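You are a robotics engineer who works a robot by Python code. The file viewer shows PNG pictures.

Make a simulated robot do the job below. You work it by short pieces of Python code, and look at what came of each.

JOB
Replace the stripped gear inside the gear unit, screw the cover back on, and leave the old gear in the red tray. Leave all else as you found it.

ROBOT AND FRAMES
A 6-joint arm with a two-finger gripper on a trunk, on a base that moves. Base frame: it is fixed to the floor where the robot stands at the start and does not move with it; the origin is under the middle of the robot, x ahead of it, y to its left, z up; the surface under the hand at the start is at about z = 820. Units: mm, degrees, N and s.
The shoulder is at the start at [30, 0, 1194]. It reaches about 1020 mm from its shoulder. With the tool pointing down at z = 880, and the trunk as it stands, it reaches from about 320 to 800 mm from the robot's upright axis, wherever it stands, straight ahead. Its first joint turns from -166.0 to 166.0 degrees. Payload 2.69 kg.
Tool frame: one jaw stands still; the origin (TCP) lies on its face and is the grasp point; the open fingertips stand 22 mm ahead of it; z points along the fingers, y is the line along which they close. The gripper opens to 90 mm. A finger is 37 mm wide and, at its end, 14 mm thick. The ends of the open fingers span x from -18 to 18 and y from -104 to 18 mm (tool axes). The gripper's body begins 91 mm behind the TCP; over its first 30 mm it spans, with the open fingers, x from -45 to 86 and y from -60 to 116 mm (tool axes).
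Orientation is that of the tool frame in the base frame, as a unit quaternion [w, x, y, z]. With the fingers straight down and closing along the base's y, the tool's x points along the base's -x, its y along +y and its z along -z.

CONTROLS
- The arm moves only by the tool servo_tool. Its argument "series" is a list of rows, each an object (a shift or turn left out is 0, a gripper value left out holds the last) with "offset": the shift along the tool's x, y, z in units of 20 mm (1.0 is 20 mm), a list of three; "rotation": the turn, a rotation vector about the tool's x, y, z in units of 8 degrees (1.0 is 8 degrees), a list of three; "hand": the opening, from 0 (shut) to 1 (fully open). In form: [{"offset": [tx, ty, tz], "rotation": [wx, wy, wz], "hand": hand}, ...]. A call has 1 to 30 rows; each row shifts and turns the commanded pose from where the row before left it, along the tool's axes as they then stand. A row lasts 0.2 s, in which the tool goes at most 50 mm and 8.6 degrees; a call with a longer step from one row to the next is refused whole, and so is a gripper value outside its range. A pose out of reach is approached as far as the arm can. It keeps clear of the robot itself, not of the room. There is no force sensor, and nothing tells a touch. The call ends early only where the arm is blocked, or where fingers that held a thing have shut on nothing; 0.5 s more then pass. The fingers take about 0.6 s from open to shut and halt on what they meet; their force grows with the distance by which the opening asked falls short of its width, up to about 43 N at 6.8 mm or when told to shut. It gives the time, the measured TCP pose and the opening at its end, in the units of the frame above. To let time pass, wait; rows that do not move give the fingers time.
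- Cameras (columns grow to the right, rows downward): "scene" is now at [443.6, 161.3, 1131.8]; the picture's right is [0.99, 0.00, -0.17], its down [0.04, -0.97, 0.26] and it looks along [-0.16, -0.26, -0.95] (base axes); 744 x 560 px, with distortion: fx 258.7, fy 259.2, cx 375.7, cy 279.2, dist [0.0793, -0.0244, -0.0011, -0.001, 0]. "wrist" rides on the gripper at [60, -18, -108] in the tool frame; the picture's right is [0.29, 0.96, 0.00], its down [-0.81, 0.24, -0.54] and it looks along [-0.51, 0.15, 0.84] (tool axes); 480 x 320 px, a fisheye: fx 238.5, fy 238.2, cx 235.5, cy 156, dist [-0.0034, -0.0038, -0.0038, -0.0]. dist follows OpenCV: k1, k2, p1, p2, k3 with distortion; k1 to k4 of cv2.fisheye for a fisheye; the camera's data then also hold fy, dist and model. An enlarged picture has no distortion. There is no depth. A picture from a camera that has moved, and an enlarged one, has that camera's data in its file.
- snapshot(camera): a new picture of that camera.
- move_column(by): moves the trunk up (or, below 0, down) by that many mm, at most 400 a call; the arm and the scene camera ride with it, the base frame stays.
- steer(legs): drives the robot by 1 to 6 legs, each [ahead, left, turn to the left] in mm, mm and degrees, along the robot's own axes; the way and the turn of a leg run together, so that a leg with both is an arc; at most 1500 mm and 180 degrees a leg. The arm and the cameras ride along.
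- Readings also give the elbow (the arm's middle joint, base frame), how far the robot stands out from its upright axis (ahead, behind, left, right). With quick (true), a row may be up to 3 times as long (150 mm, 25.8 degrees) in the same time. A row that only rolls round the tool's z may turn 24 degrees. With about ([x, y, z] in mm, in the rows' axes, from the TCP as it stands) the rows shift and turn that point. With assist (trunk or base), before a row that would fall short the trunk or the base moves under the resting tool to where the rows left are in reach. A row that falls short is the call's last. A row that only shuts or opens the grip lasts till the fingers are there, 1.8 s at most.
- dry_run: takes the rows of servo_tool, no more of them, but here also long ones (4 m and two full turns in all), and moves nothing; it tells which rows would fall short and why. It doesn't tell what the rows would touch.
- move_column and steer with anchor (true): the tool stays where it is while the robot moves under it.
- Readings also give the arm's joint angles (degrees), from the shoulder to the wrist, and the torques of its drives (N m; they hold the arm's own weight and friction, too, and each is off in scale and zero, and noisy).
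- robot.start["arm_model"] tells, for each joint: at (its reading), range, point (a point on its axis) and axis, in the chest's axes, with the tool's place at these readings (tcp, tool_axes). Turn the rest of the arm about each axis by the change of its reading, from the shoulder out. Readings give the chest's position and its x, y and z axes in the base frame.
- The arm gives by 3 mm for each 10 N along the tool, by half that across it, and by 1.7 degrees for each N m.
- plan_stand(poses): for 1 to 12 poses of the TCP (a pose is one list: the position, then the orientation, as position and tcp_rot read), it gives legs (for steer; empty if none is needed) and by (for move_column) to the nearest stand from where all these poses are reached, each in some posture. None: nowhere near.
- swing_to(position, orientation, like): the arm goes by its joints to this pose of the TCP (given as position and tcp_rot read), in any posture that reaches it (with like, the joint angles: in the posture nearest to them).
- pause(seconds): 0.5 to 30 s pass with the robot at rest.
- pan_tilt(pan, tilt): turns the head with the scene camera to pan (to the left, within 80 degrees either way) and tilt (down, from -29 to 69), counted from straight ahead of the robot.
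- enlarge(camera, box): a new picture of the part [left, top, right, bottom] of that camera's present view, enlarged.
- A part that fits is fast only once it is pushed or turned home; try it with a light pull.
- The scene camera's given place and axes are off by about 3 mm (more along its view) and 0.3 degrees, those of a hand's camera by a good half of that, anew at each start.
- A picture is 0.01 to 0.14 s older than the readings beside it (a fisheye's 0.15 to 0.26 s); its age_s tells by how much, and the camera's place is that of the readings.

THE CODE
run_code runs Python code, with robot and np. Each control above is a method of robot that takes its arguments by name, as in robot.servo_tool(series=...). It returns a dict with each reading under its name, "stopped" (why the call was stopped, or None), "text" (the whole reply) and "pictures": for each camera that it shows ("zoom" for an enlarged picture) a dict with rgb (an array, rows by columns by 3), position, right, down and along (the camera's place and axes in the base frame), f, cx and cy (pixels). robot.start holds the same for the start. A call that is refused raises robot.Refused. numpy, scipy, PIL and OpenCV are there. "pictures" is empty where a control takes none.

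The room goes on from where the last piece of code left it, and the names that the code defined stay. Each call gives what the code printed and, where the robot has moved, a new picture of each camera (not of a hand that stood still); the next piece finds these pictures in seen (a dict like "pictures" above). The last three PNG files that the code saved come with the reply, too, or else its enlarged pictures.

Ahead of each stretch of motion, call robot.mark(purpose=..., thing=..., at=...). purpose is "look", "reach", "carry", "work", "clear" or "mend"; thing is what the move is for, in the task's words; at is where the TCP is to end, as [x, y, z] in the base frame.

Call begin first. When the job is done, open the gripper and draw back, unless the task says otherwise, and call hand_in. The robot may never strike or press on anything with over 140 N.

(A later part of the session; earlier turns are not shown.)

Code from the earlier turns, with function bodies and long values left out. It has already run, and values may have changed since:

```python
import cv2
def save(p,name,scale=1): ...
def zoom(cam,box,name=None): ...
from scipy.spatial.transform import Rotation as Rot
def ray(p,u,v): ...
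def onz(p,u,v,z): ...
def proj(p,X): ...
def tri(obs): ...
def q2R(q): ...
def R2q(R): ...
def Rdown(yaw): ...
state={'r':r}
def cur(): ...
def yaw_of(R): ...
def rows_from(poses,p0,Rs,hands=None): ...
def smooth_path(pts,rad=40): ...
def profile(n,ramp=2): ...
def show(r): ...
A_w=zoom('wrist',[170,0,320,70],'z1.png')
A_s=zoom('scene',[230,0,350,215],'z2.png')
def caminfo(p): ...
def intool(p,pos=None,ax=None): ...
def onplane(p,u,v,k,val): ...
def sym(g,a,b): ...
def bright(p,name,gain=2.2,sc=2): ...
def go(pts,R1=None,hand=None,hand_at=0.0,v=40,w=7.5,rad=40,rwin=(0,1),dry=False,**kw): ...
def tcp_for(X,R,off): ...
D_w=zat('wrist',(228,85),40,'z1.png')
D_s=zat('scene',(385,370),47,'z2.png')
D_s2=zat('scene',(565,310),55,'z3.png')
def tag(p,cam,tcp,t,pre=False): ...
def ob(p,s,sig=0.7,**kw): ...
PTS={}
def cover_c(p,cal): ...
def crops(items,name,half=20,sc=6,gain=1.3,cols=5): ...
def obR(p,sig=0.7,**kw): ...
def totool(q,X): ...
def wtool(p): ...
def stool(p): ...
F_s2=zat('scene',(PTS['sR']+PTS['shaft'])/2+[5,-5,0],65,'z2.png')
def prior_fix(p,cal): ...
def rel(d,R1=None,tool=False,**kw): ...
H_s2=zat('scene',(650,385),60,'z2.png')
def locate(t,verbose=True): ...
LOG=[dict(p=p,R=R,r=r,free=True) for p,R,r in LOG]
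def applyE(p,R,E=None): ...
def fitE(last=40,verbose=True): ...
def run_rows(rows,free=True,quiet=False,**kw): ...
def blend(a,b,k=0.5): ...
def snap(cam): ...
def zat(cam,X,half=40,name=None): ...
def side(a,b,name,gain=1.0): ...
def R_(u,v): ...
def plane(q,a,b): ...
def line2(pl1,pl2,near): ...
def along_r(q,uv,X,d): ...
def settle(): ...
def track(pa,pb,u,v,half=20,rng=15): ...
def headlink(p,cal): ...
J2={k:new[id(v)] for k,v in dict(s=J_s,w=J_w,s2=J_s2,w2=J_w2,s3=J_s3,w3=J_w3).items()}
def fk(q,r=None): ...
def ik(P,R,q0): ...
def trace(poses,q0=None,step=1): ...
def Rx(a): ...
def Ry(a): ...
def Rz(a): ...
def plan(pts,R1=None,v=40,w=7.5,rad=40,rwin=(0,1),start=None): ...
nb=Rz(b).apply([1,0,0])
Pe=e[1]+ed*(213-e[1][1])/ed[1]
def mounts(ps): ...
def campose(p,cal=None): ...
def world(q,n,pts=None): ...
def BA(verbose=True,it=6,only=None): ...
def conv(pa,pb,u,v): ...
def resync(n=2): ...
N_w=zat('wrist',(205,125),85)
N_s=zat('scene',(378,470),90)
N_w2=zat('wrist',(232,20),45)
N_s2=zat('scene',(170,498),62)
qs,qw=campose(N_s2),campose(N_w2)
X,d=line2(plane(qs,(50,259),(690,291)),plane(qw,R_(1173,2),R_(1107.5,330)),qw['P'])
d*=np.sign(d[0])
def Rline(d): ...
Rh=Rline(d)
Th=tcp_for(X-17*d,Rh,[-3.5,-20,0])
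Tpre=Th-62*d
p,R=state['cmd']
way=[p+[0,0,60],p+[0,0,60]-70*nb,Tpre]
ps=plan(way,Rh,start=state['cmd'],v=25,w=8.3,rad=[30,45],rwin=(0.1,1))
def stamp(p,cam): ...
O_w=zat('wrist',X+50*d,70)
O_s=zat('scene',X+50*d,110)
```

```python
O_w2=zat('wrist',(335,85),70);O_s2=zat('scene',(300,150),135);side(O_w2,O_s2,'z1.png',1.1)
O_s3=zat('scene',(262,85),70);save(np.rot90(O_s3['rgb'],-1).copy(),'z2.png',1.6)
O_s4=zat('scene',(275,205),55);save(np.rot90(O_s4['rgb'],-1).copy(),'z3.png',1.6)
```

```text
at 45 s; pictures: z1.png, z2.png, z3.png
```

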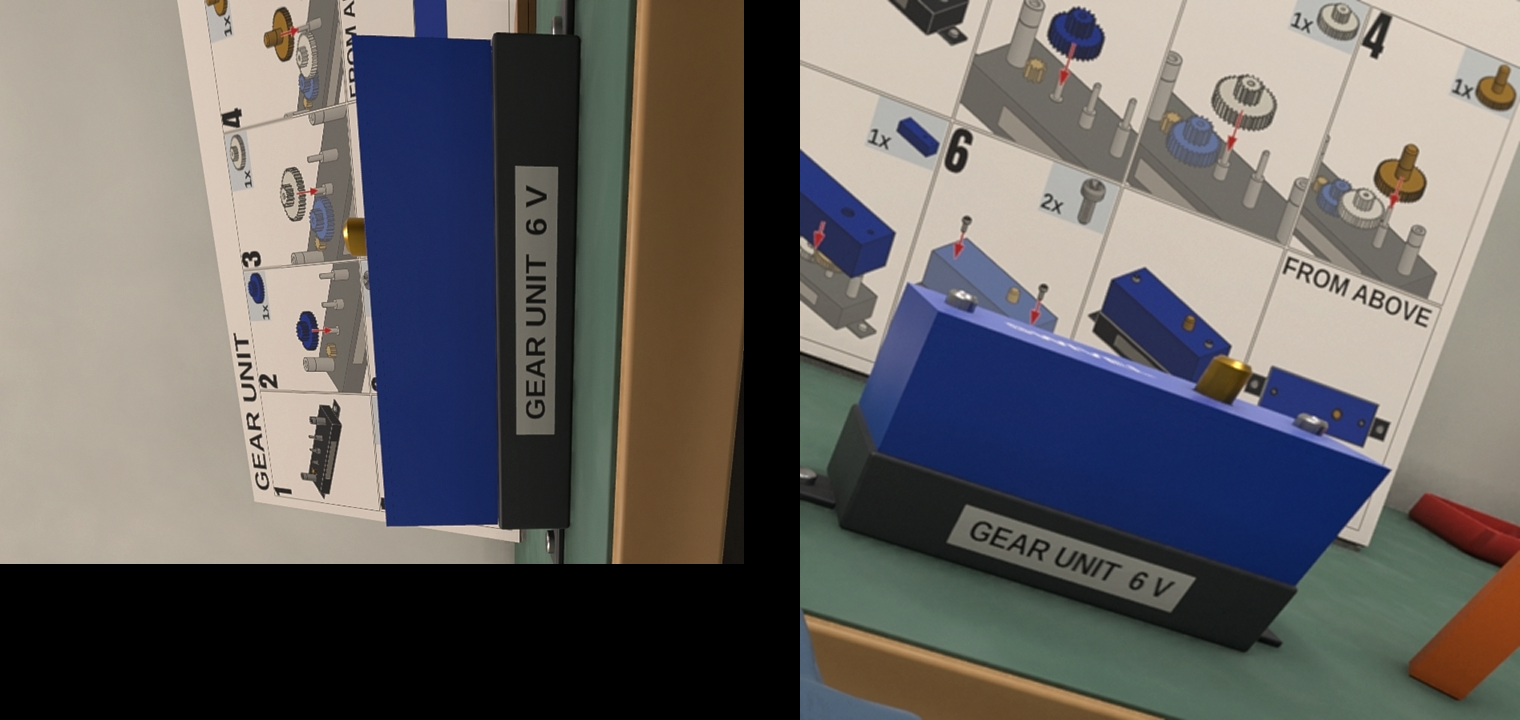

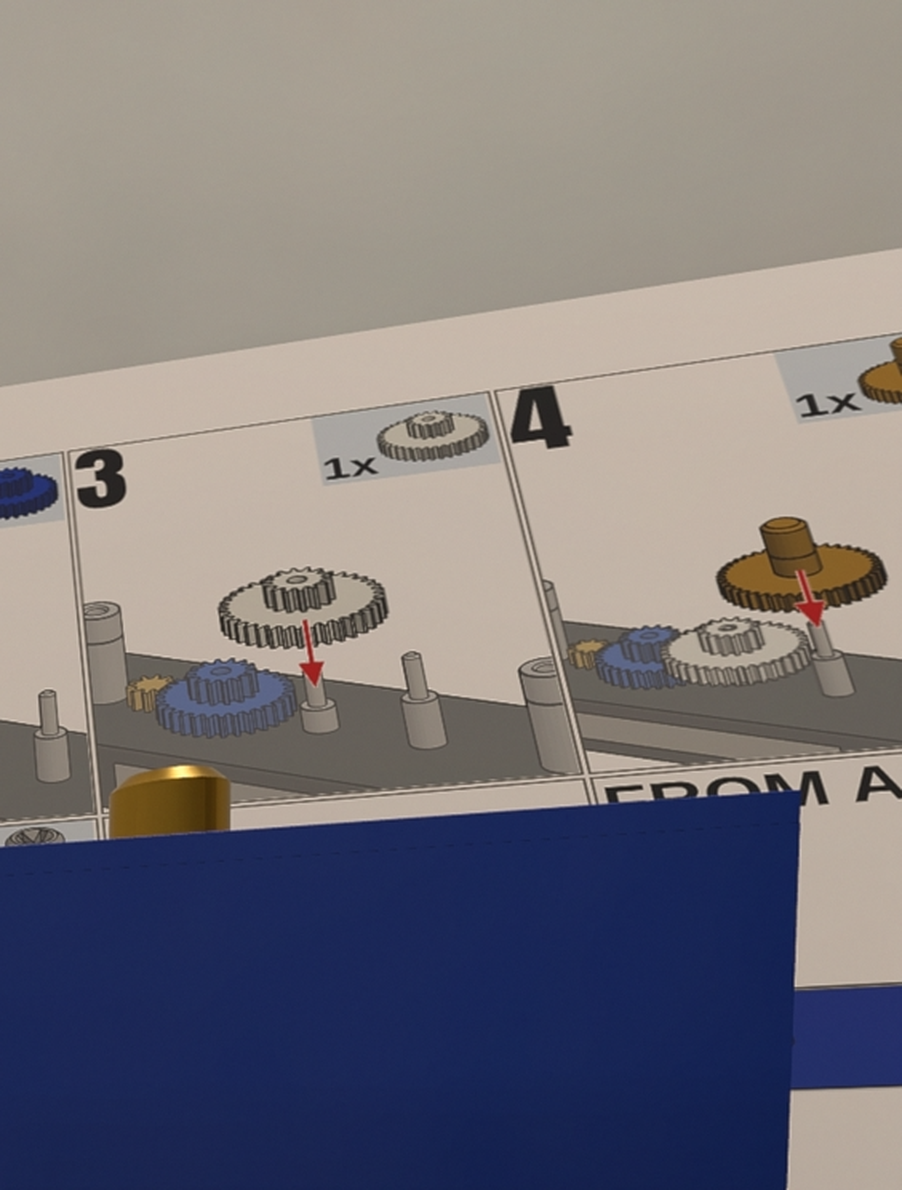

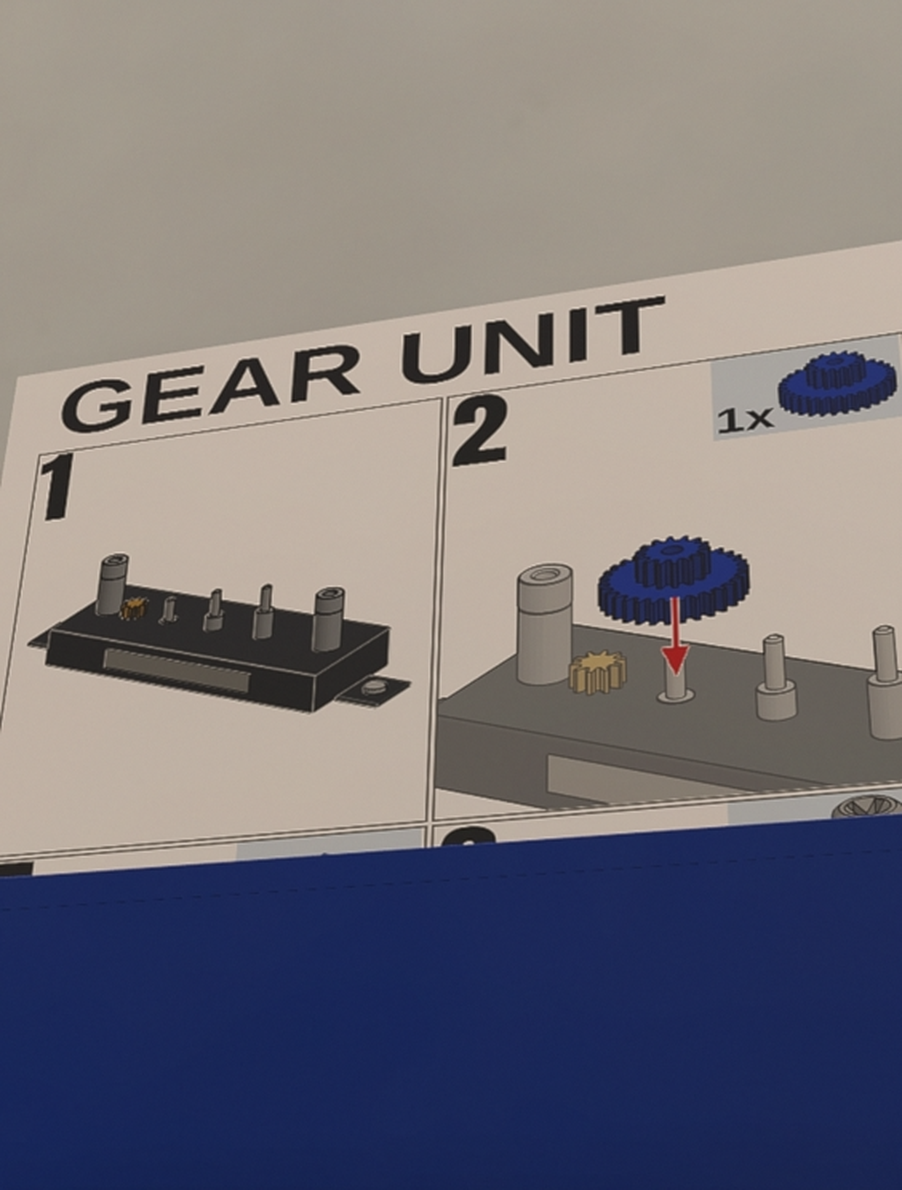

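```python
ob(O_s2,1,cLN=(386.5,526),cRN=(352,35.5),lb1=(516.5,434),lb2=(554,434),lb3=(515,166),lb4=(558,167),cLNb=(498,524.5),cRNb=(491.5,39.5))
obR(O_w2,cLN=(941,306),cRN=(1391,469),cLF=(909,283),lb1=(965,505),lb2=(947,541),lb3=(1195,577),lb4=(1171,612),cLNb=(879,449),cRNb=(1295,583))
ob(O_s,1,T_f1=(276.5,474),T_f2=(478.5,474.5));obR(O_w,sh1=(1259,255),sh0=(1235,263))
BA(only=['sL','sR','cLF','cLN','cLNb','cRNb','spare','T_f1','T_f2','shaft'])
qs,qw=campose(O_s),campose(O_w)
tip,er=tri([(qs,365.5,163.5),(qw,*R_(1203.5,324))]);print('tip',tip,er,totool(qw,tip))
print('axis before',totool(qw,X),totool(qw,X-40*d))
tp=totool(qw,tip);ax=np.array([0,0,-1.]);st,wt=stool(O_s),wtool(O_w)
for uv in[(333,282),(411,282),(315,385),(440,385),(310,465),(452,465)]: print(uv,along_r(st,uv,tp,ax))
for uv in[(1024,530),(1230,530),(1140,640)]: print(uv,along_r(wt,R_(*uv),tp,ax))
X2,d2=line2(plane(qs,(465,0),(451,420)),plane(qw,R_(930,508),R_(1519,668)),Pe);print('edge',X2,d2,totool(qw,X2))
```

```text
chi2 111.8659966728678 n 102
w [-1.59  0.62 -0.72 -0.34 -0.15  0.09] [0.24 0.33 0.38 0.08 0.08 0.07]
s [ 0.97 -1.57  1.79 -0.02  0.01 -0.06] h [ 1.13 -0.49  0.09  0.11  0.02  0.07]
T_f1 [16.07  9.86 21.01] [0.07 0.33 0.39]
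T_f2 [-16.06   9.85  21.  ] [0.07 0.34 0.39]
cLF [426.22 127.44 886.18] [0.34 0.32 0.39]
cLN [374.89 136.06 886.24] [0.32 0.33 0.39]
cLNb [375.24 136.09 846.44] [0.89 0.41 0.46]
cRNb [353.3   -8.12 846.38] [1.14 0.97 0.49]
sL [398.56 119.85 890.21] [0.33 0.32 0.4 ]
sR [378.83   0.99 890.21] [0.38 0.43 0.4 ]
shaft [384.29  34.59 897.36] [0.38 0.38 0.42]
spare [ 542.85 -568.37  837.88] [0.7  0.74 0.88]
view 30.4 [-0.  0.  0. -0. -0. -0.]
view 38.0 [ 1.08 -0.63 -0.73  0.02 -0.01  0.  ]
view 45.0 [-1.11  0.18 -0.28 -0.05 -0.11 -0.04]
big T_f1 26.5 scene [-3.4  -1.09]
big T_f2 26.5 scene [2.66 0.34]
big cLN 45.0 wrist [-1.26  3.34]
tip [494.24 191.37 825.75] [0.17736134548082894, 0.1773613454806702] [ -0.59 -17.72 242.9 ]
axis before [ -1.96 -18.3   79.58] [ -1.92 -18.48  39.58]
(333, 282) (np.float64(114.6), np.float64(-11.6))
(411, 282) (np.float64(116.8), np.float64(13.4))
(315, 385) (np.float64(165.8), np.float64(-14.3))
(440, 385) (np.float64(167.9), np.float64(16.6))
(310, 465) (np.float64(191.4), np.float64(-13.8))
(452, 465) (np.float64(193.1), np.float64(16.1))
(1024, 530) (np.float64(221.8), np.float64(-17.2))
(1230, 530) (np.float64(192.6), np.float64(13.0))
(1140, 640) (np.float64(234.9), np.float64(2.2))
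edge [332.37 212.02 815.84] [-0.13 -0.99  0.  ] [-20.82 -17.49  80.67]
at 45 s; pictures: none, as the robot has not moved
```

```python
p,R=state['cmd']
T=p+R.apply([2.6,0.3,62])
robot.mark(purpose='reach',thing='screwdriver (end-on grip, needed to turn it)',at=T.tolist())
r=go([p+R.apply([2.8,0.6,20]),T],v=16,rad=10)
r=run_rows([{'offset':[0,-2.5/20,0],'hand':0.33},{'hand':0.0}],free=False);show(settle())
EDGE_LINE=state['raw']
P_w=zat('wrist',(215,100),70);P_s=zat('scene',(380,400),95);side(P_w,P_s,'z1.png',1.5)
```

```text
t 46.8 pos [313.6, 195.7, 841.5] ypr [116.19 -81.77 -63.57] gap 45.1 stop None
  q [-83.0, 80.2, 0.0, 91.7, -89.3, 86.4, -7.9] tau [1.83, -29.15, -0.64, -2.54, -0.36, 1.3, 0.07]
  cmd [313.46 194.86 841.91] [115.75 -81.55 -64.01] meas-cmd [ 0.14  0.84 -0.41] [ 0.   -0.04  0.22]
t 47.9 pos [316.0, 198.1, 841.5] ypr [117.96 -81.55 -61.88] gap 31.5 stop None
  q [-83.0, 80.0, 0.0, 91.4, -89.2, 86.1, -8.6] tau [0.93, -29.42, -0.96, -2.6, -0.24, 1.67, 0.16]
  cmd [313.79 197.34 841.91] [115.75 -81.55 -64.01] meas-cmd [ 2.21  0.76 -0.41] [-0.06  0.29  0.15]
t 48.4 pos [315.9, 198.2, 841.6] ypr [118.26 -81.62 -61.66] gap 31.5 stop None
  q [-83.0, 80.0, 0.0, 91.4, -89.2, 86.1, -8.6] tau [1.71, -29.58, 0.06, -2.81, -0.31, 1.63, 0.14]
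at 48 s; pictures: scene, wrist, z1.png
```

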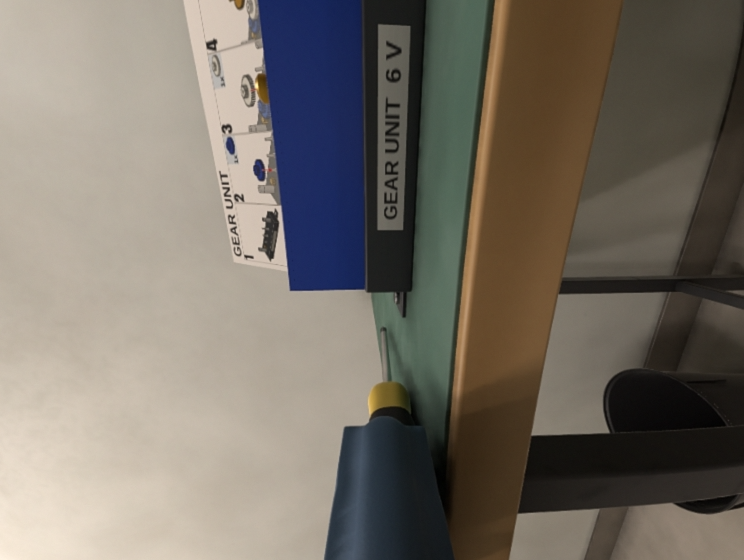

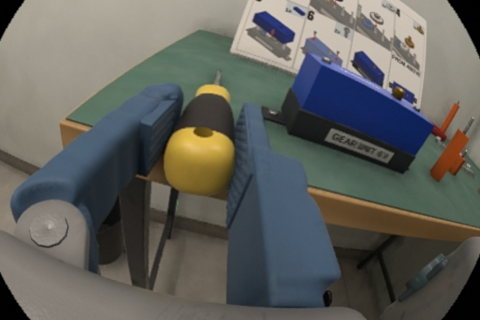

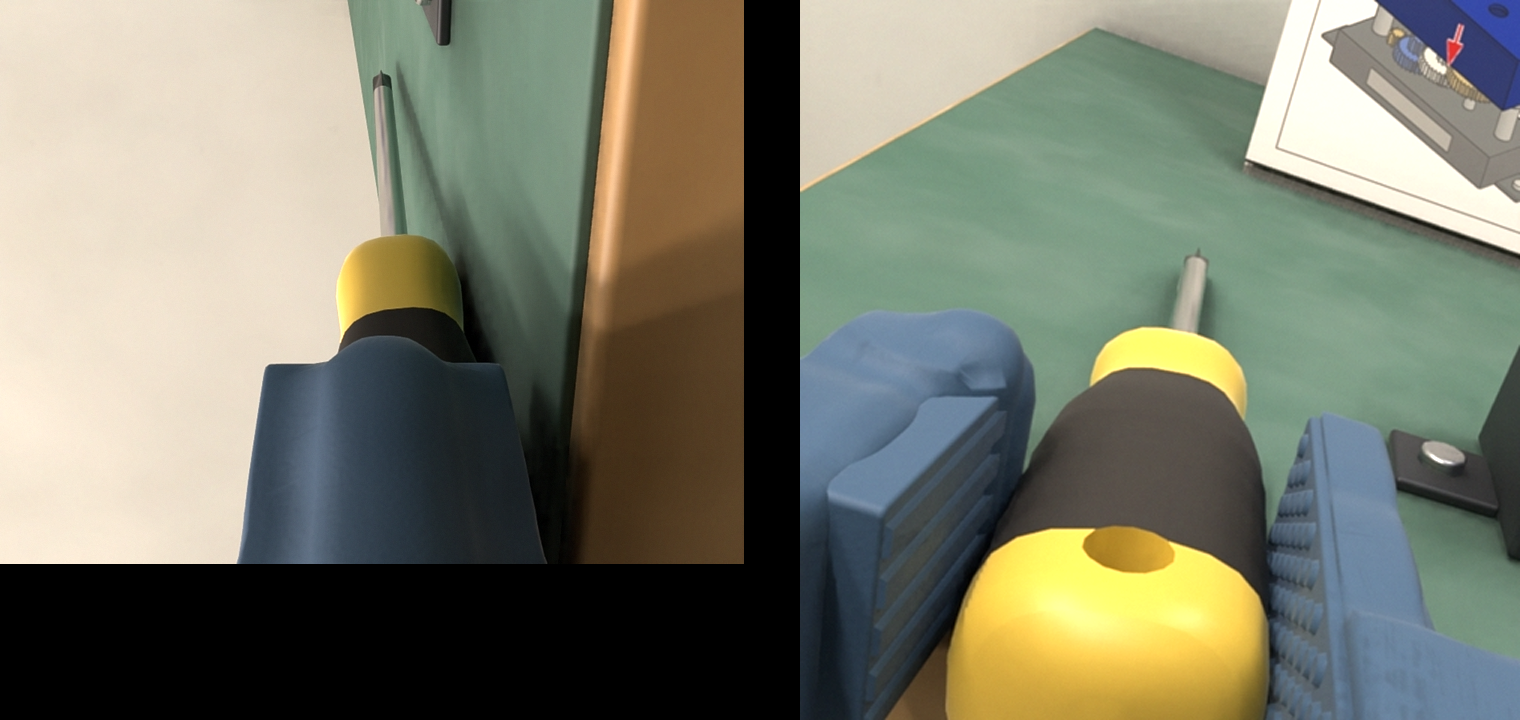

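```python
Q_w=zat('wrist',(217,80),22);Q_s=zat('scene',(385,352),36);side(Q_w,Q_s,'z1.png',1.5)
a=cv2.resize(J2['s3']['rgb'][240:330,120:260],None,fx=6,fy=6,interpolation=cv2.INTER_CUBIC);b_=cv2.resize(J2['w3']['rgb'][130:270,205:295],None,fx=6,fy=6,interpolation=cv2.INTER_CUBIC)
save(np.clip(np.vstack([a,np.rot90(b_)])*3.0,0,255).astype(np.uint8),'z2.png')
```

```text
at 48 s; pictures: z1.png, z2.png
```

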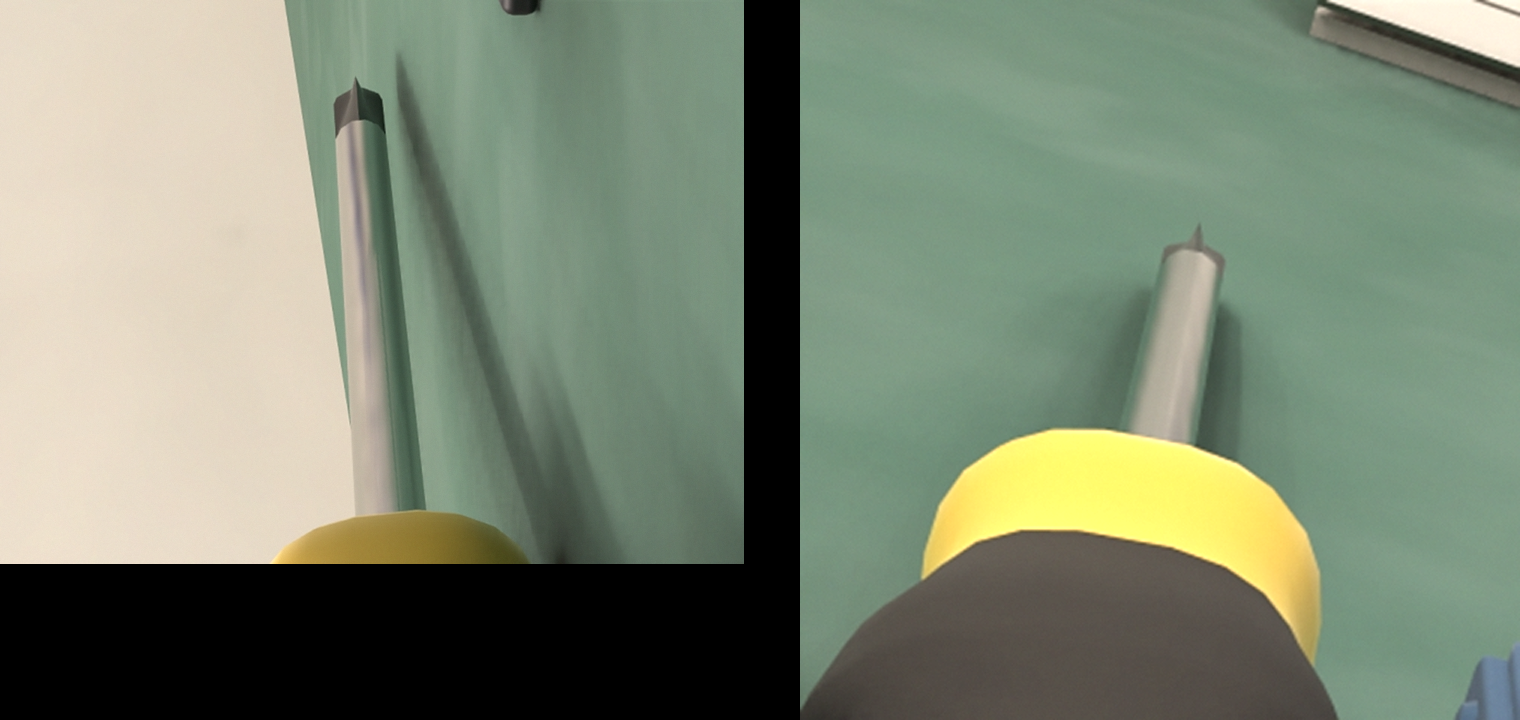

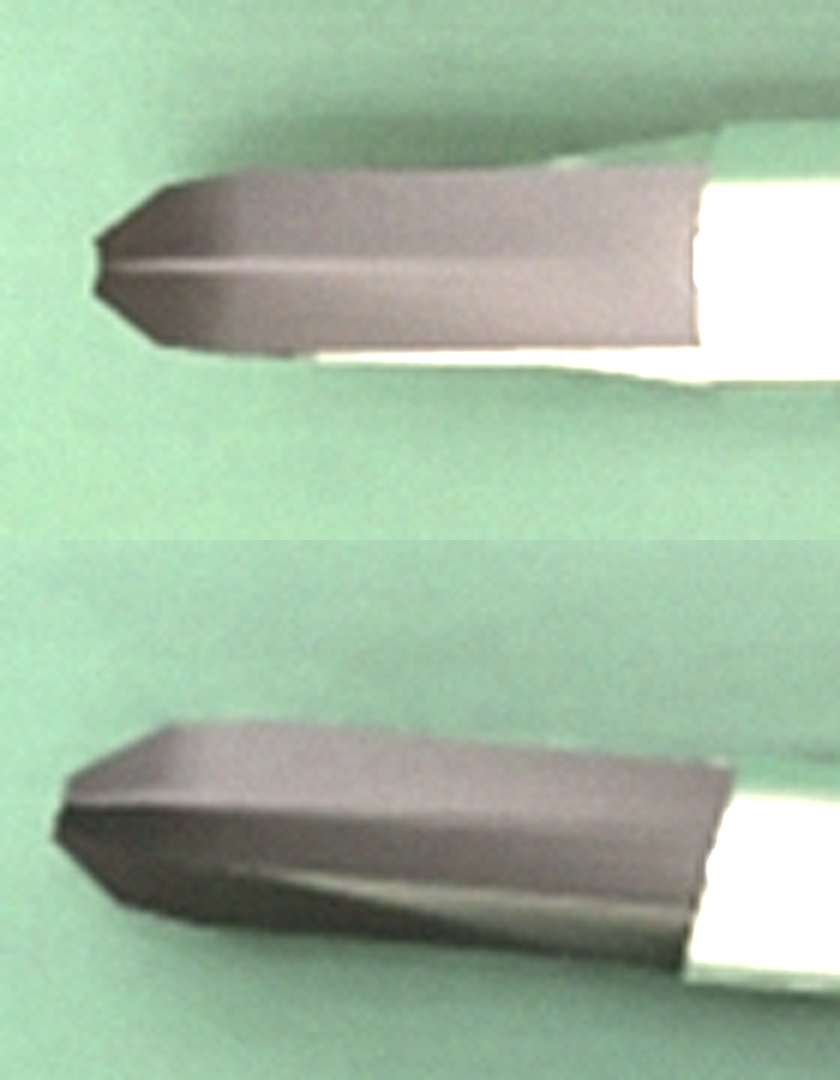

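```python
def stool(p):
    q=campose(p);return intool(p,totool(q,q['position']),q['R'].inv().apply([q['right'],q['down'],q['along']]))
st,wt=stool(Q_s),wtool(Q_w)
SH,er=tri([(st,358.5,96),(wt,*R_(1195,254))]);print('shoulder centre',SH,er)
Xa,da=line2(plane(st,(360.5,130),(391,510)),plane(wt,R_(1191,270),R_(1158,435)),SH);da*=np.sign(da[2]);print(Xa,np.round(da,4).tolist())
print([onplane(st,*uv,2,SH[2])-SH for uv in[(336,97),(381,95),(356,77)]],[onplane(wt,*R_(*uv),2,SH[2])-SH for uv in[(1165,247),(1225,261),(1200,222)]])
def rect(p,C,half=6,ppm=30,q=None):
    # top view of the plane z=C[2]: picture right = +x, picture up = +y
    q=q or campose(p);n=int(2*half*ppm);g=(np.arange(n)+.5)/ppm-half
    XX,YY=np.meshgrid(g,-g);uv=proj(q,np.stack([XX+C[0],YY+C[1],0*XX+C[2]],-1).reshape(-1,3)).reshape(n,n,2).astype(np.float32)
    return cv2.remap(p['rgb'],uv[...,0],uv[...,1],cv2.INTER_CUBIC)
save(np.vstack([np.hstack([rect(p,PTS['sL']) for p in(A_s,A_w,D_w,D_s)]),np.hstack([rect(p,PTS['sR']) for p in(A_w,D_s2,F_s2,H_s2)])]),'z1.png')
```

```text
shoulder centre [ -4.02 -17.29 173.44] [0.2028901792929851, 0.20289017929298933]
[ -3.76 -17.47 173.44] [0.0074, -0.0115, 0.9999]
[array([ 3.05, -0.04,  0.  ]), array([-2.68,  0.23,  0.  ]), array([0.52, 2.7 , 0.  ])] [array([-0.4 , -3.13,  0.  ]), array([0.02, 2.98, 0.  ]), array([ 2.92, -0.37,  0.  ])]
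at 48 s; pictures: z1.png
```

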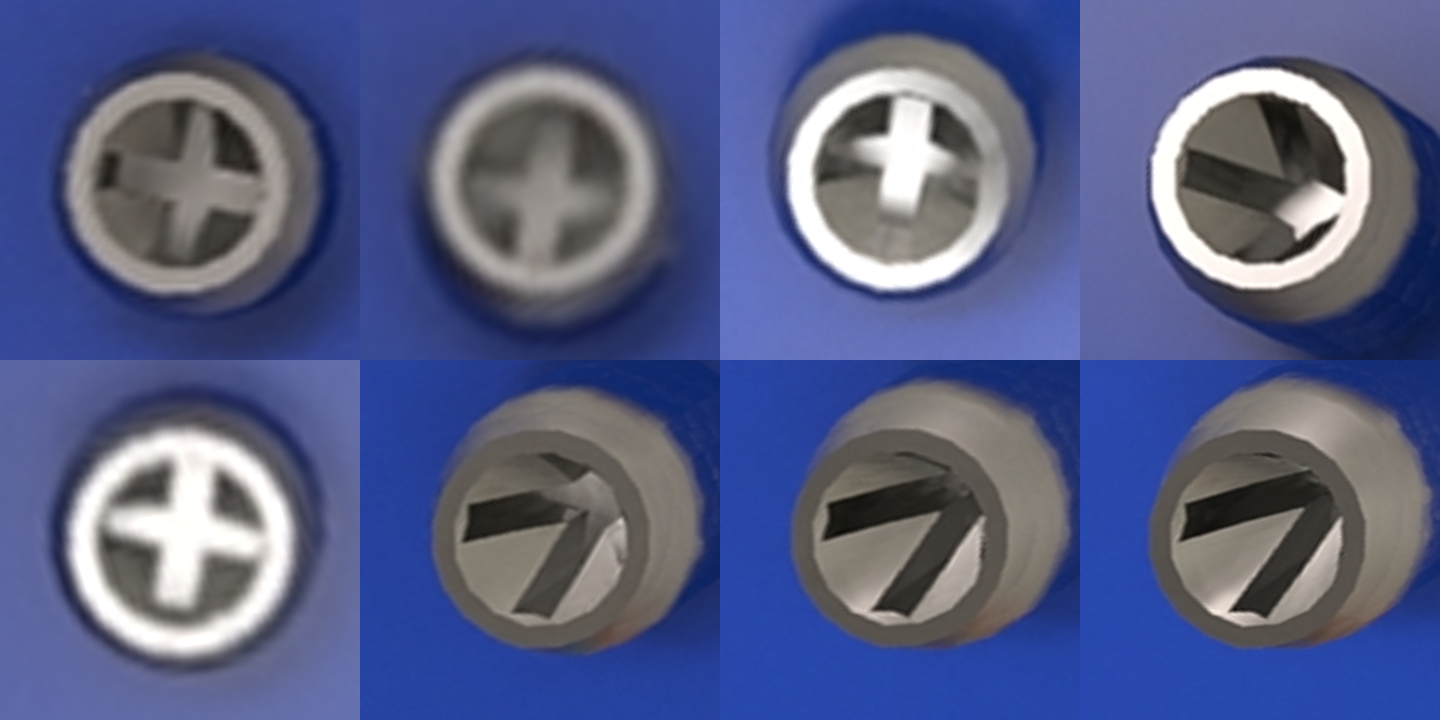

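```python
TIP=np.array([-3.9,-17.4,176.0])
LOG[-1]['free']=True;resync(2)
p,R=state['cmd']
Rs1=Rdown(-104.6);Ts=tcp_for(PTS['sL']+[0,0,10],Rs1,TIP);print(Ts)
way=[p+[-5,0,130],[Ts[0]-40,Ts[1]+30,Ts[2]+35],Ts+[0,0,30],Ts]
ps=plan(way,Rs1,start=state['cmd'],v=35,w=8.3,rad=[60,60,20],rwin=(0.12,.93));print(len(ps));trace(ps,step=2)
print([np.round(P_+R_x.apply(TIP)).tolist() for P_,R_x in ps])
go(way,Rs1,v=35,w=8.3,rad=[60,60,20],rwin=(0.12,.93),dry=True)
for rows,kw in [([{'rotation':[0,0,-2.9]}],dict(about=TIP.tolist())),([{'rotation':[0,0,-2.9],'offset':[0,0,-0.005]}],dict(about=TIP.tolist()))]:
    try: print(robot.dry_run(series=rows,**kw)['text'])
    except Exception as ex: print('ERR',ex)
```

```text
[ 416.38  119.24 1076.21]
20
0 [315. 198. 847.] [-83.  80.   0.  92. -90.  86.  -9.] wrist [ 79. 229. 863.] elbow [  66.  136. 1227.] 
2 [313. 198. 879.] [-83.  75.   0.  96. -89.  86.  -9.] wrist [ 78. 229. 895.] elbow [  65.  132. 1259.] 
4 [312. 198. 919.] [-82.  64.   0. 108. -96.  76. -15.] wrist [ 80. 200. 972.] elbow [  66.  111. 1337.] 
6 [315. 195. 959.] [ -79.   51.    0.  119. -103.   63.  -25.] wrist [  98.  170. 1055.] elbow [  78.   68. 1417.] 
8 [324. 188. 997.] [ -74.   39.    0.  124. -107.   48.  -39.] wrist [ 135.  146. 1135.] elbow [  94.    9. 1484.] 
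10 [ 339.  177. 1032.] [ -66.   29.    0.  125. -100.   30.  -65.] wrist [ 187.  127. 1209.] elbow [ 106.  -54. 1529.] 
12 [ 355.  165. 1067.] [ -59.   23.    0.  120.  -56.   20. -124.] wrist [ 247.  118. 1273.] elbow [ 114.  -98. 1551.] 
14 [ 375.  150. 1098.] [ -52.   22.    0.  111.  -13.   31. -181.] wrist [ 314.  117. 1325.] elbow [ 129. -117. 1555.] LIMIT
16 [ 405.  128. 1107.] [ -46.   27.    0.  100.   -1.   49. -206.] wrist [ 390.  119. 1345.] elbow [ 164. -111. 1539.] LIMIT
18 [ 416.  119. 1081.] [ -44.   31.    0.   98.    0.   51. -212.] wrist [ 417.  119. 1319.] elbow [ 187.  -99. 1523.] LIMIT
19 [ 416.  119. 1076.] [ -44.   31.    0.   98.    0.   51. -212.] wrist [ 417.  119. 1314.] elbow [ 189.  -98. 1521.] LIMIT
[[491.0, 193.0, 831.0], [490.0, 193.0, 844.0], [490.0, 193.0, 864.0], [487.0, 202.0, 871.0], [482.0, 214.0, 875.0], [476.0, 223.0, 878.0], [470.0, 229.0, 881.0], [463.0, 232.0, 884.0], [455.0, 233.0, 887.0], [447.0, 230.0, 890.0], [439.0, 224.0, 895.0], [430.0, 217.0, 900.0], [421.0, 207.0, 908.0], [412.0, 194.0, 916.0], [404.0, 179.0, 926.0], [400.0, 159.0, 932.0], [398.0, 136.0, 931.0], [398.0, 120.0, 918.0], [399.0, 120.0, 905.0], [399.0, 120.0, 900.0]]
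20 would fall short: row 15, 16, 17, 18 (row 15: joint 6 at its end (1 is at the shoulder); short by 7.0 mm and 3.0 degrees; another posture of the arm reaches the last pose; with assist the robot looks for a place from which the rows are in reach)
every row is in reach
every row is in reach
at 48 s; pictures: scene, wrist
```

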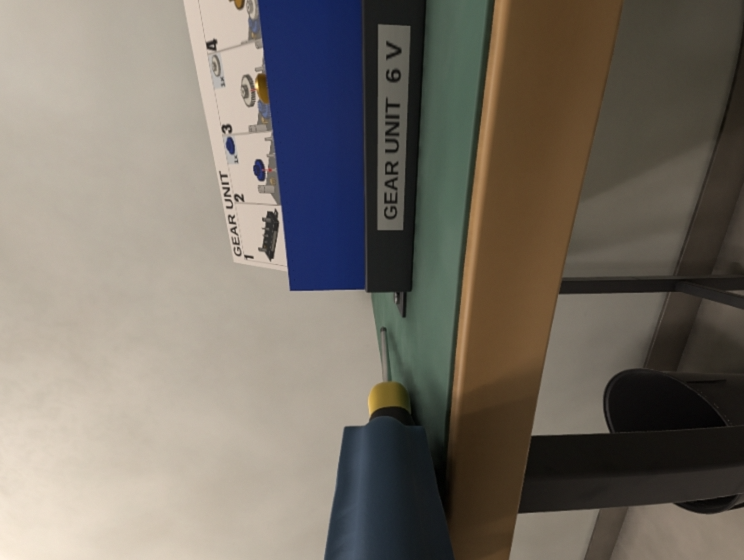

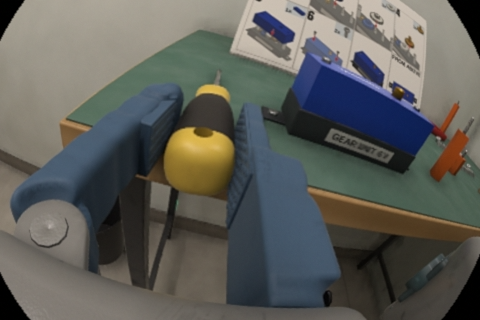

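```python
def plan2(pts,R1,roll,v=40,rad=40,swin=(0,1),rwin=(0,1),start=None,about=np.zeros(3),wr=23):
    # swing of the tool axis within swin, roll about it (tool z, degrees) within rwin; pts are for the point 'about'
    p0,Rs=start or state['cmd']
    P,s=smooth_path([p0+Rs.apply(about)]+list(pts),rad);L=s[-1]
    rv=(Rs.inv()*R1*Rz(-roll)).as_rotvec(degrees=True)
    for n in range(1,200):
        poses=[]
        for x in profile(n):
            pn=np.array([np.interp(x*L,s,P[:,k]) for k in range(3)]) if L>1e-6 else P[-1]
            a=np.clip((x-swin[0])/(swin[1]-swin[0]),0,1);c=np.clip((x-rwin[0])/(rwin[1]-rwin[0]),0,1)
            Rn=Rs*Rot.from_rotvec(rv*a,degrees=True)*Rz(roll*c);poses.append((pn-Rn.apply(about),Rn))
        rows=rows_from(poses,p0,Rs);ok=True
        for row in rows:
            w_=np.array(row['rotation'])*8
            pure=np.abs(w_[:2]).max()<1e-6
            if pure: row['rotation'][0]=row['rotation'][1]=0.0
            if np.linalg.norm(w_)>(wr if pure else 8.4) or np.linalg.norm(row['offset'])*20>v: ok=False
        if ok: return poses,rows
Rs1=Rdown(-104.6)
way=[p+[-5,0,130],[345,185,1115],Ts+[0,0,35],Ts]
ps,rows=plan2(way,Rs1,240,v=40,rad=[60,50,25],swin=(0.1,.62),rwin=(.62,.99));print(len(ps));trace(ps,step=3)
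print([np.round(P_+R_x.apply(TIP)).tolist() for P_,R_x in ps])
print(robot.dry_run(series=rows[:30])['text'])
```

```text
31
0 [315. 198. 845.] [-83.  80.   0.  92. -90.  86.  -9.] wrist [ 79. 229. 861.] elbow [  66.  136. 1225.] 
3 [313. 198. 880.] [-83.  75.   0.  96. -89.  86.  -9.] wrist [ 78. 229. 896.] elbow [  65.  132. 1260.] 
6 [312. 198. 921.] [-81.  61.   0. 102. -81.  71. -12.] wrist [  95.  246. 1005.] elbow [  71.  104. 1353.] 
9 [313. 197. 961.] [-77.  49.   0. 105. -69.  58. -22.] wrist [ 133.  250. 1107.] elbow [  88.   59. 1428.] 
12 [ 318.  195. 1001.] [-71.  40.   0. 105. -50.  48. -38.] wrist [ 191.  241. 1196.] elbow [ 108.    8. 1480.] 
15 [ 327.  192. 1040.] [-63.  34.   0. 102. -24.  45. -61.] wrist [ 262.  220. 1267.] elbow [ 130.  -37. 1510.] 
18 [ 337.  188. 1078.] [-55.  31.   0.  98.   0.  51. -80.] wrist [ 337.  188. 1316.] elbow [ 153.  -69. 1522.] 
21 [ 358.  172. 1108.] [-52.  29.   0.  97.   0.  55. -15.] wrist [ 358.  172. 1346.] elbow [ 155.  -85. 1530.] 
24 [ 387.  146. 1113.] [-48.  28.   0.  96.   0.  55.  49.] wrist [ 387.  146. 1351.] elbow [ 165.  -98. 1532.] 
27 [ 414.  121. 1101.] [-44.  29.   0.  97.   0.  54. 112.] wrist [ 414.  121. 1339.] elbow [ 180. -104. 1529.] 
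30 [ 416.  119. 1076.] [-44.  31.   0.  98.   0.  51. 148.] wrist [ 417.  119. 1314.] elbow [ 189.  -98. 1521.] 
[[491.0, 193.0, 829.0], [491.0, 193.0, 838.0], [490.0, 193.0, 851.0], [490.0, 193.0, 864.0], [487.0, 188.0, 861.0], [482.0, 184.0, 859.0], [476.0, 180.0, 856.0], [468.0, 178.0, 854.0], [460.0, 176.0, 852.0], [451.0, 175.0, 852.0], [441.0, 175.0, 852.0], [430.0, 176.0, 853.0], [418.0, 178.0, 856.0], [407.0, 180.0, 860.0], [395.0, 184.0, 865.0], [382.0, 188.0, 872.0], [370.0, 192.0, 880.0], [357.0, 198.0, 891.0], [346.0, 203.0, 902.0], [357.0, 195.0, 914.0], [367.0, 183.0, 924.0], [375.0, 169.0, 932.0], [382.0, 154.0, 936.0], [387.0, 140.0, 937.0], [391.0, 129.0, 937.0], [394.0, 119.0, 936.0], [397.0, 113.0, 934.0], [399.0, 111.0, 925.0], [399.0, 116.0, 912.0], [399.0, 120.0, 904.0], [399.0, 120.0, 900.0]]
every row is in reach
at 48 s; pictures: scene, wrist
```

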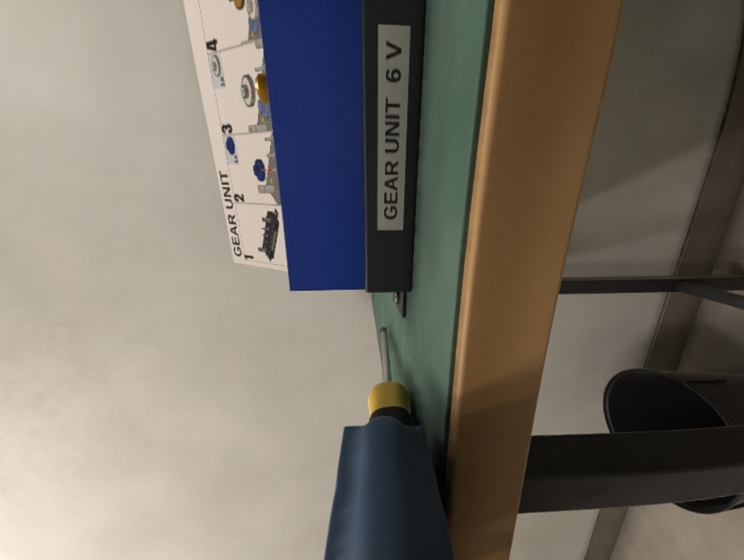

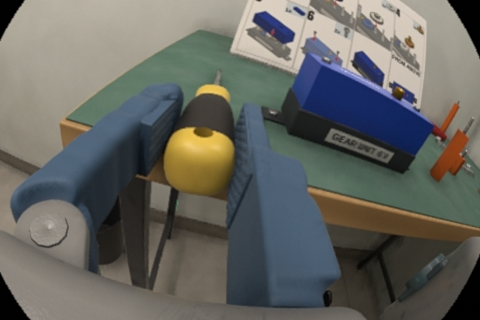

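```python
t0=p+R.apply(TIP);sL=PTS['sL']
way=[t0+[-3,0,70],[450,180,935],sL+[0,0,45],sL+[0,0,10]]
ps,rows=plan2(way,Rs1,250,v=46,rad=[35,40,25],swin=(0.15,.6),rwin=(.6,.99),about=TIP,wr=23.8);print(len(ps));qq=trace(ps,step=0);print(np.abs(np.diff(qq,axis=0)).max(0))
print(robot.dry_run(series=rows[:30])['text'])
robot.mark(purpose='carry',thing='screwdriver to the left cover screw',at=Ts.tolist())
try:
    assert len(rows)<=30
    r=run_rows(rows);show(settle())
    R_w=zat('wrist',(217,80),22);R_s=zat('scene',(380,335),36);side(R_w,R_s,'z1.png',1.3)
except Exception as ex: print('ERR',repr(ex))
```

```text
32
[ 4.09  6.57  0.    3.15  9.82  5.91 22.16]
every row is in reach
ERR AssertionError()
at 48 s; pictures: scene, wrist
```

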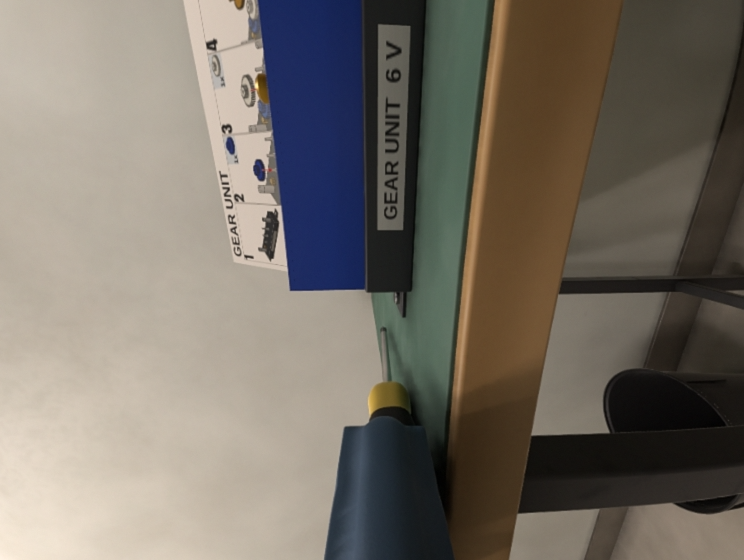

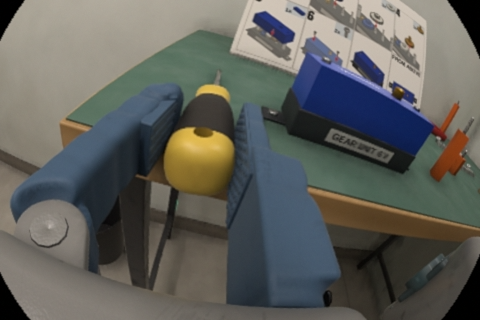

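```python
def plan2(pts,R1=None,roll=0,v=40,rad=40,swin=(0,1),rwin=(0,1),start=None,about=np.zeros(3),wr=23.5,w=8.4,vend=None,vstart=None):
    # swing of the tool axis within swin, roll about it (tool z, degrees) within rwin; pts are for the point 'about'
    p0,Rs=start or state['cmd'];R1=Rs*Rz(roll) if R1 is None else R1;about=np.array(about,float)
    P,s=smooth_path([p0+Rs.apply(about)]+list(pts),rad);L=s[-1]
    first=rwin[1]<=swin[0]
    rv=((Rs*Rz(roll)).inv()*R1 if first else Rs.inv()*R1*Rz(-roll)).as_rotvec(degrees=True)
    def pose(x):
        pn=np.array([np.interp(x*L,s,P[:,k]) for k in range(3)]) if L>1e-6 else P[-1]
        a=np.clip((x-swin[0])/(swin[1]-swin[0]),0,1);c=np.clip((x-rwin[0])/(rwin[1]-rwin[0]),0,1)
        S_=Rot.from_rotvec(rv*a,degrees=True);Rn=Rs*Rz(roll*c)*S_ if first else Rs*S_*Rz(roll*c)
        return pn-Rn.apply(about),Rn
    xs=np.unique(np.r_[np.linspace(0,1,301),swin,rwin]);pp=[pose(x) for x in xs];cost=[0]
    for i in range(1,len(xs)):
        wv=(pp[i-1][1].inv()*pp[i][1]).as_rotvec(degrees=True);pure=np.abs(wv[:2]).max()<1e-7
        vv=v
        if vend: vv=min(vv,vend+0.7*(1-xs[i])*L)
        if vstart: vv=min(vv,vstart+0.7*xs[i]*L)
        cost.append(cost[-1]+max(np.linalg.norm(pp[i][0]-pp[i-1][0])/vv,np.linalg.norm(wv)/(wr if pure else w),1e-9))
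    cost=np.array(cost)
    for n in range(max(1,int(cost[-1])),300):
        X_=np.interp(profile(n,ramp=1.5)*cost[-1],cost,xs);X_[-1]=1
        if roll and np.linalg.norm(rv)>1e-6:
            for bk in swin:
                if 0<bk<1 and n>2: X_[np.argmin(np.abs(np.interp(X_[:-1],xs,cost)-np.interp(bk,xs,cost)))]=bk
        poses=[pose(x) for x in X_];rows=rows_from(poses,p0,Rs);ok=True
        for row in rows:
            w_=np.array(row['rotation'])*8;pure=np.abs(w_[:2]).max()<1e-6
            if pure: row['rotation'][0]=row['rotation'][1]=0.0
            if np.linalg.norm(w_)>(wr if pure else w) or np.linalg.norm(row['offset'])*20>v: ok=False
        if ok: return poses,rows
ps,rows=plan2(way,Rs1,250,v=40,rad=[35,40,25],swin=(0.15,.6),rwin=(.6,.97),about=TIP,vend=8,vstart=15);print(len(ps));qq=trace(ps,step=0);print(np.abs(np.diff(qq,axis=0)).max(0))
print(robot.dry_run(series=rows[:30])['text'])
robot.mark(purpose='carry',thing='screwdriver to the left cover screw',at=Ts.tolist())
try:
    assert len(rows)<=30
    r=run_rows(rows);show(settle())
    R_w=zat('wrist',(217,80),22);R_s=zat('scene',(380,335),36);side(R_w,R_s,'z1.png',1.3)
except Exception as ex: print('ERR',repr(ex))
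```

```text
29
[ 4.41  7.02  0.    3.5  10.57  6.34 22.88]
every row is in reach
ERR Refused('row 16 steps farther than a row can; nothing moved')
at 48 s; pictures: scene, wrist
```

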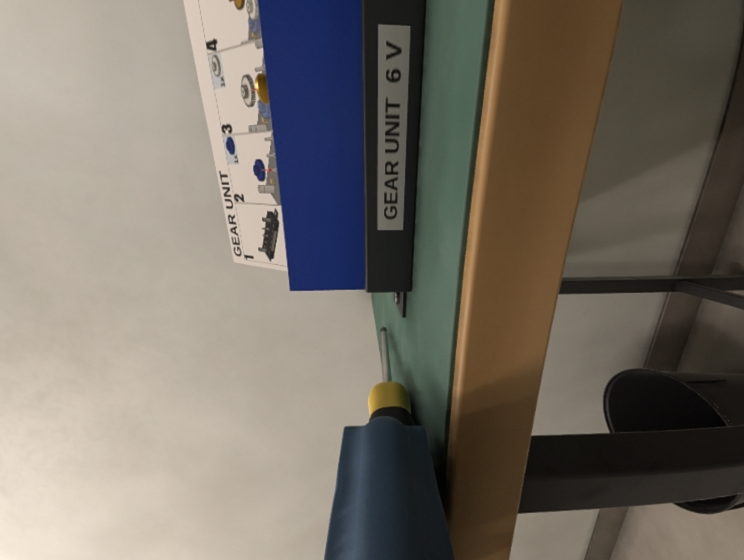

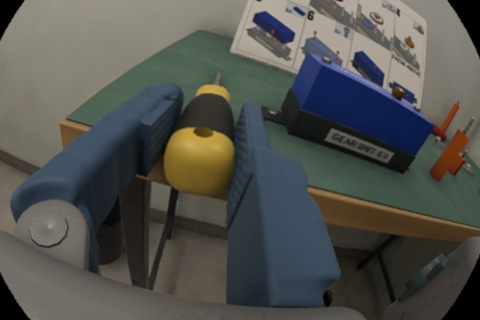

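```python
ps,rows=plan2(way,Rs1,277,v=30,rad=[35,40,25],swin=(0.12,.8),rwin=(.15,.93),about=TIP,vend=8,vstart=15,w=14,wr=14);print(len(ps));qq=trace(ps,step=4);print(np.abs(np.diff(qq,axis=0)).max(0))
HANDPTS=np.array([[x,y,z] for x in(-45,86) for y in(-60,135) for z in(-70,-200)]+[[x,y,25] for x in(-19,19) for y in(-60,18)])
print([int(min((P_+R_x.apply(HANDPTS))[:,2])) for P_,R_x in ps])
print(robot.dry_run(series=rows[:30])['text'])
robot.mark(purpose='carry',thing='screwdriver to the left cover screw',at=Ts.tolist())
assert len(rows)<=30
r=run_rows(rows,quick=True);show(settle())
R_w=zat('wrist',(217,80),22);R_s=zat('scene',(380,335),36);side(R_w,R_s,'z1.png',1.3)
```

```text
28
0 [315. 198. 846.] [-83.  80.   0.  92. -90.  86.  -9.] wrist [ 79. 229. 862.] elbow [  66.  136. 1227.] 
4 [318. 197. 923.] [-81.  62.   0. 105. -88.  73.  12.] wrist [ 92. 227. 991.] elbow [  72.  106. 1347.] 
8 [324. 201. 989.] [-77.  46.   0. 110. -80.  57.  45.] wrist [ 128.  227. 1122.] elbow [  84.   44. 1448.] 
12 [ 336.  203. 1051.] [-71.  34.   0. 108. -59.  46.  65.] wrist [ 188.  223. 1236.] elbow [ 100.  -22. 1508.] 
16 [ 367.  189. 1095.] [-60.  29.   0. 102. -29.  44.  78.] wrist [ 280.  200. 1316.] elbow [ 126.  -67. 1531.] 
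20 [ 412.  158. 1111.] [-49.  30.   0.  94.  -5.  54.  96.] wrist [ 393.  160. 1348.] elbow [ 171.  -88. 1525.] 
24 [ 417.  123. 1097.] [-44.  30.   0.  96.   0.  54. 139.] wrist [ 417.  123. 1335.] elbow [ 183. -102. 1526.] 
27 [ 416.  119. 1076.] [-44.  31.   0.  98.   0.  51. 148.] wrist [ 417.  119. 1314.] elbow [ 189.  -98. 1521.] 
[ 3.15  5.33  0.    4.28  7.61  4.43 12.36]
[806, 828, 850, 847, 847, 854, 866, 885, 910, 940, 961, 980, 1004, 1028, 1041, 1053, 1063, 1071, 1074, 1078, 1082, 1085, 1083, 1079, 1072, 1062, 1053, 1051]
every row is in reach
t 54.4 pos [415.3, 117.8, 1076.7] ypr [-104.79   -0.27    0.21] gap 31.5 stop None
  q [-44.6, 30.4, 0.0, 99.0, -0.1, 50.1, 149.1] tau [1.07, -25.2, -0.68, -8.82, -0.15, -0.15, 0.22]
  cmd [ 416.38  119.24 1076.21] [-104.6    0.     0. ] meas-cmd [-1.08 -1.44  0.49] [ 0.21 -0.27 -0.19]
t 54.9 pos [415.2, 117.7, 1077.0] ypr [-104.54   -0.18    0.14] gap 31.5 stop None
  q [-44.6, 30.4, 0.0, 99.1, -0.1, 50.1, 149.0] tau [1.24, -24.23, 0.01, -8.87, -0.08, -0.19, 0.25]
at 55 s; pictures: scene, wrist, z1.png
```

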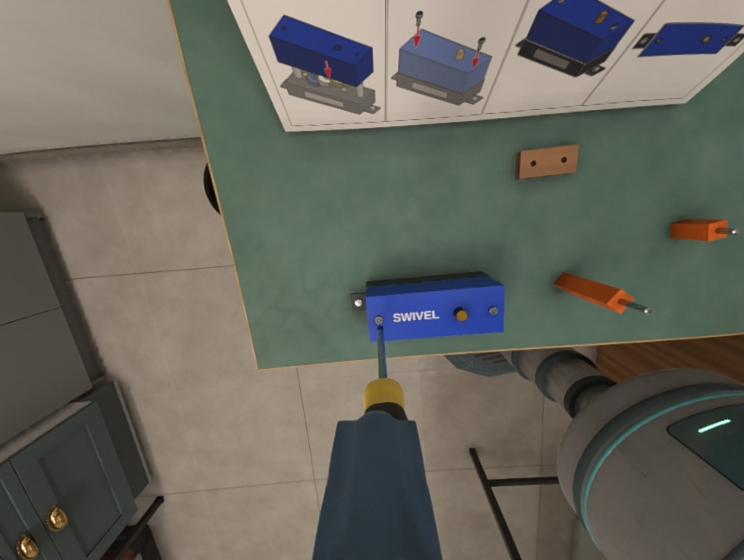

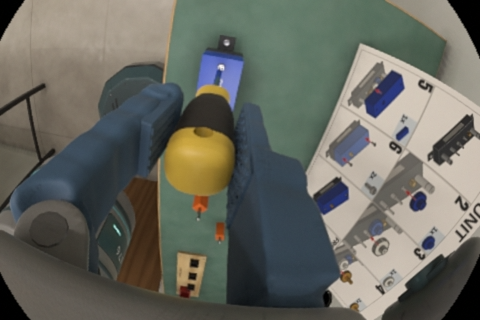

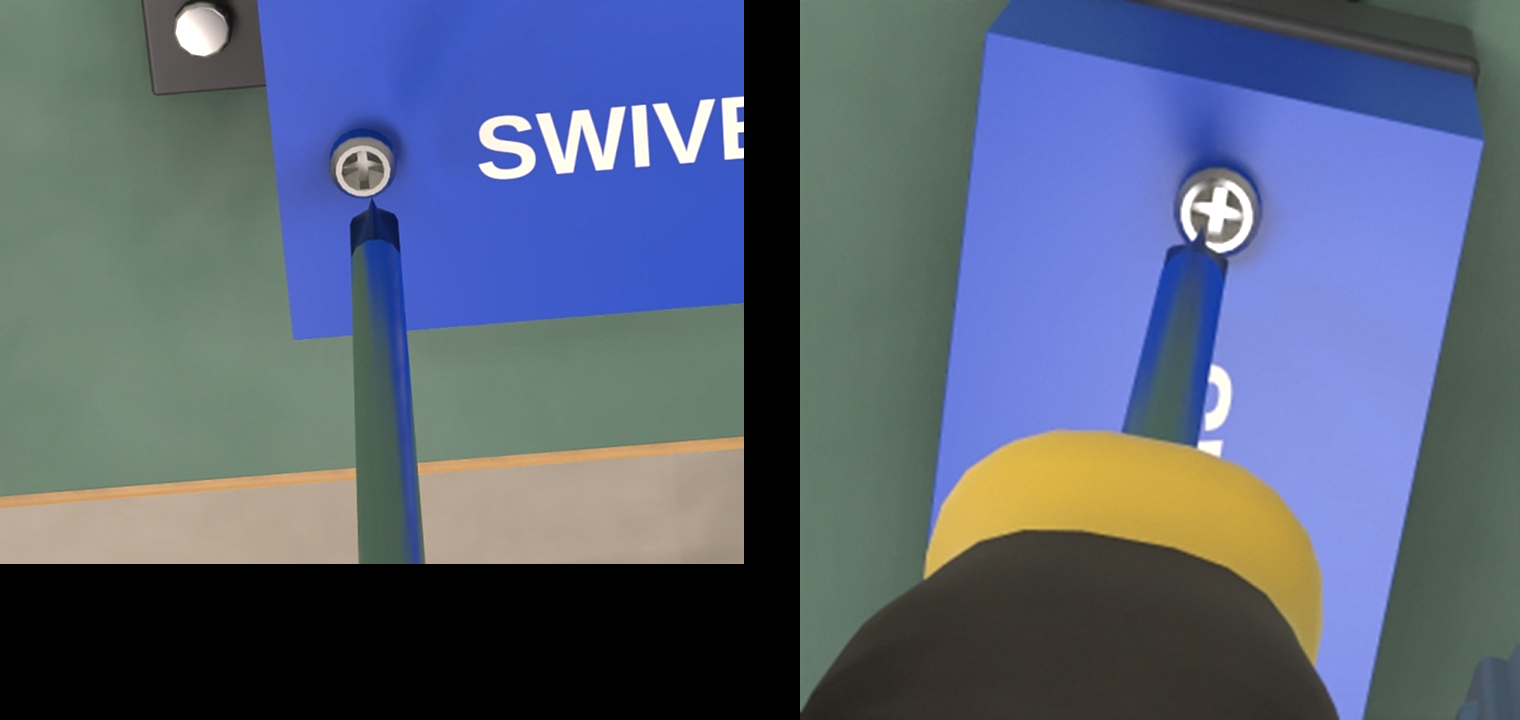

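```python
def stereo(ps,pw,s_uv,w_uv):
    X,er=tri([(stool(ps),*s_uv),(wtool(pw),*R_(*w_uv))]);return X,round(er[0],2)
sh,e1=stereo(R_s,R_w,(374.5,213),(1198,256));sc,e2=stereo(R_s,R_w,(363,170),(1217,216))
print(sh,e1,sc,e2,sc-sh)
print(stereo(R_s,R_w,(292.5,340),(987,31)))
```

```text
[ -4.14 -16.93 173.71] 0.25 [ -2.6  -16.1  185.94] 0.06 [ 1.54  0.83 12.23]
(array([  7.22, -43.12, 189.65]), 0.02)
at 55 s; pictures: none, as the robot has not moved
```

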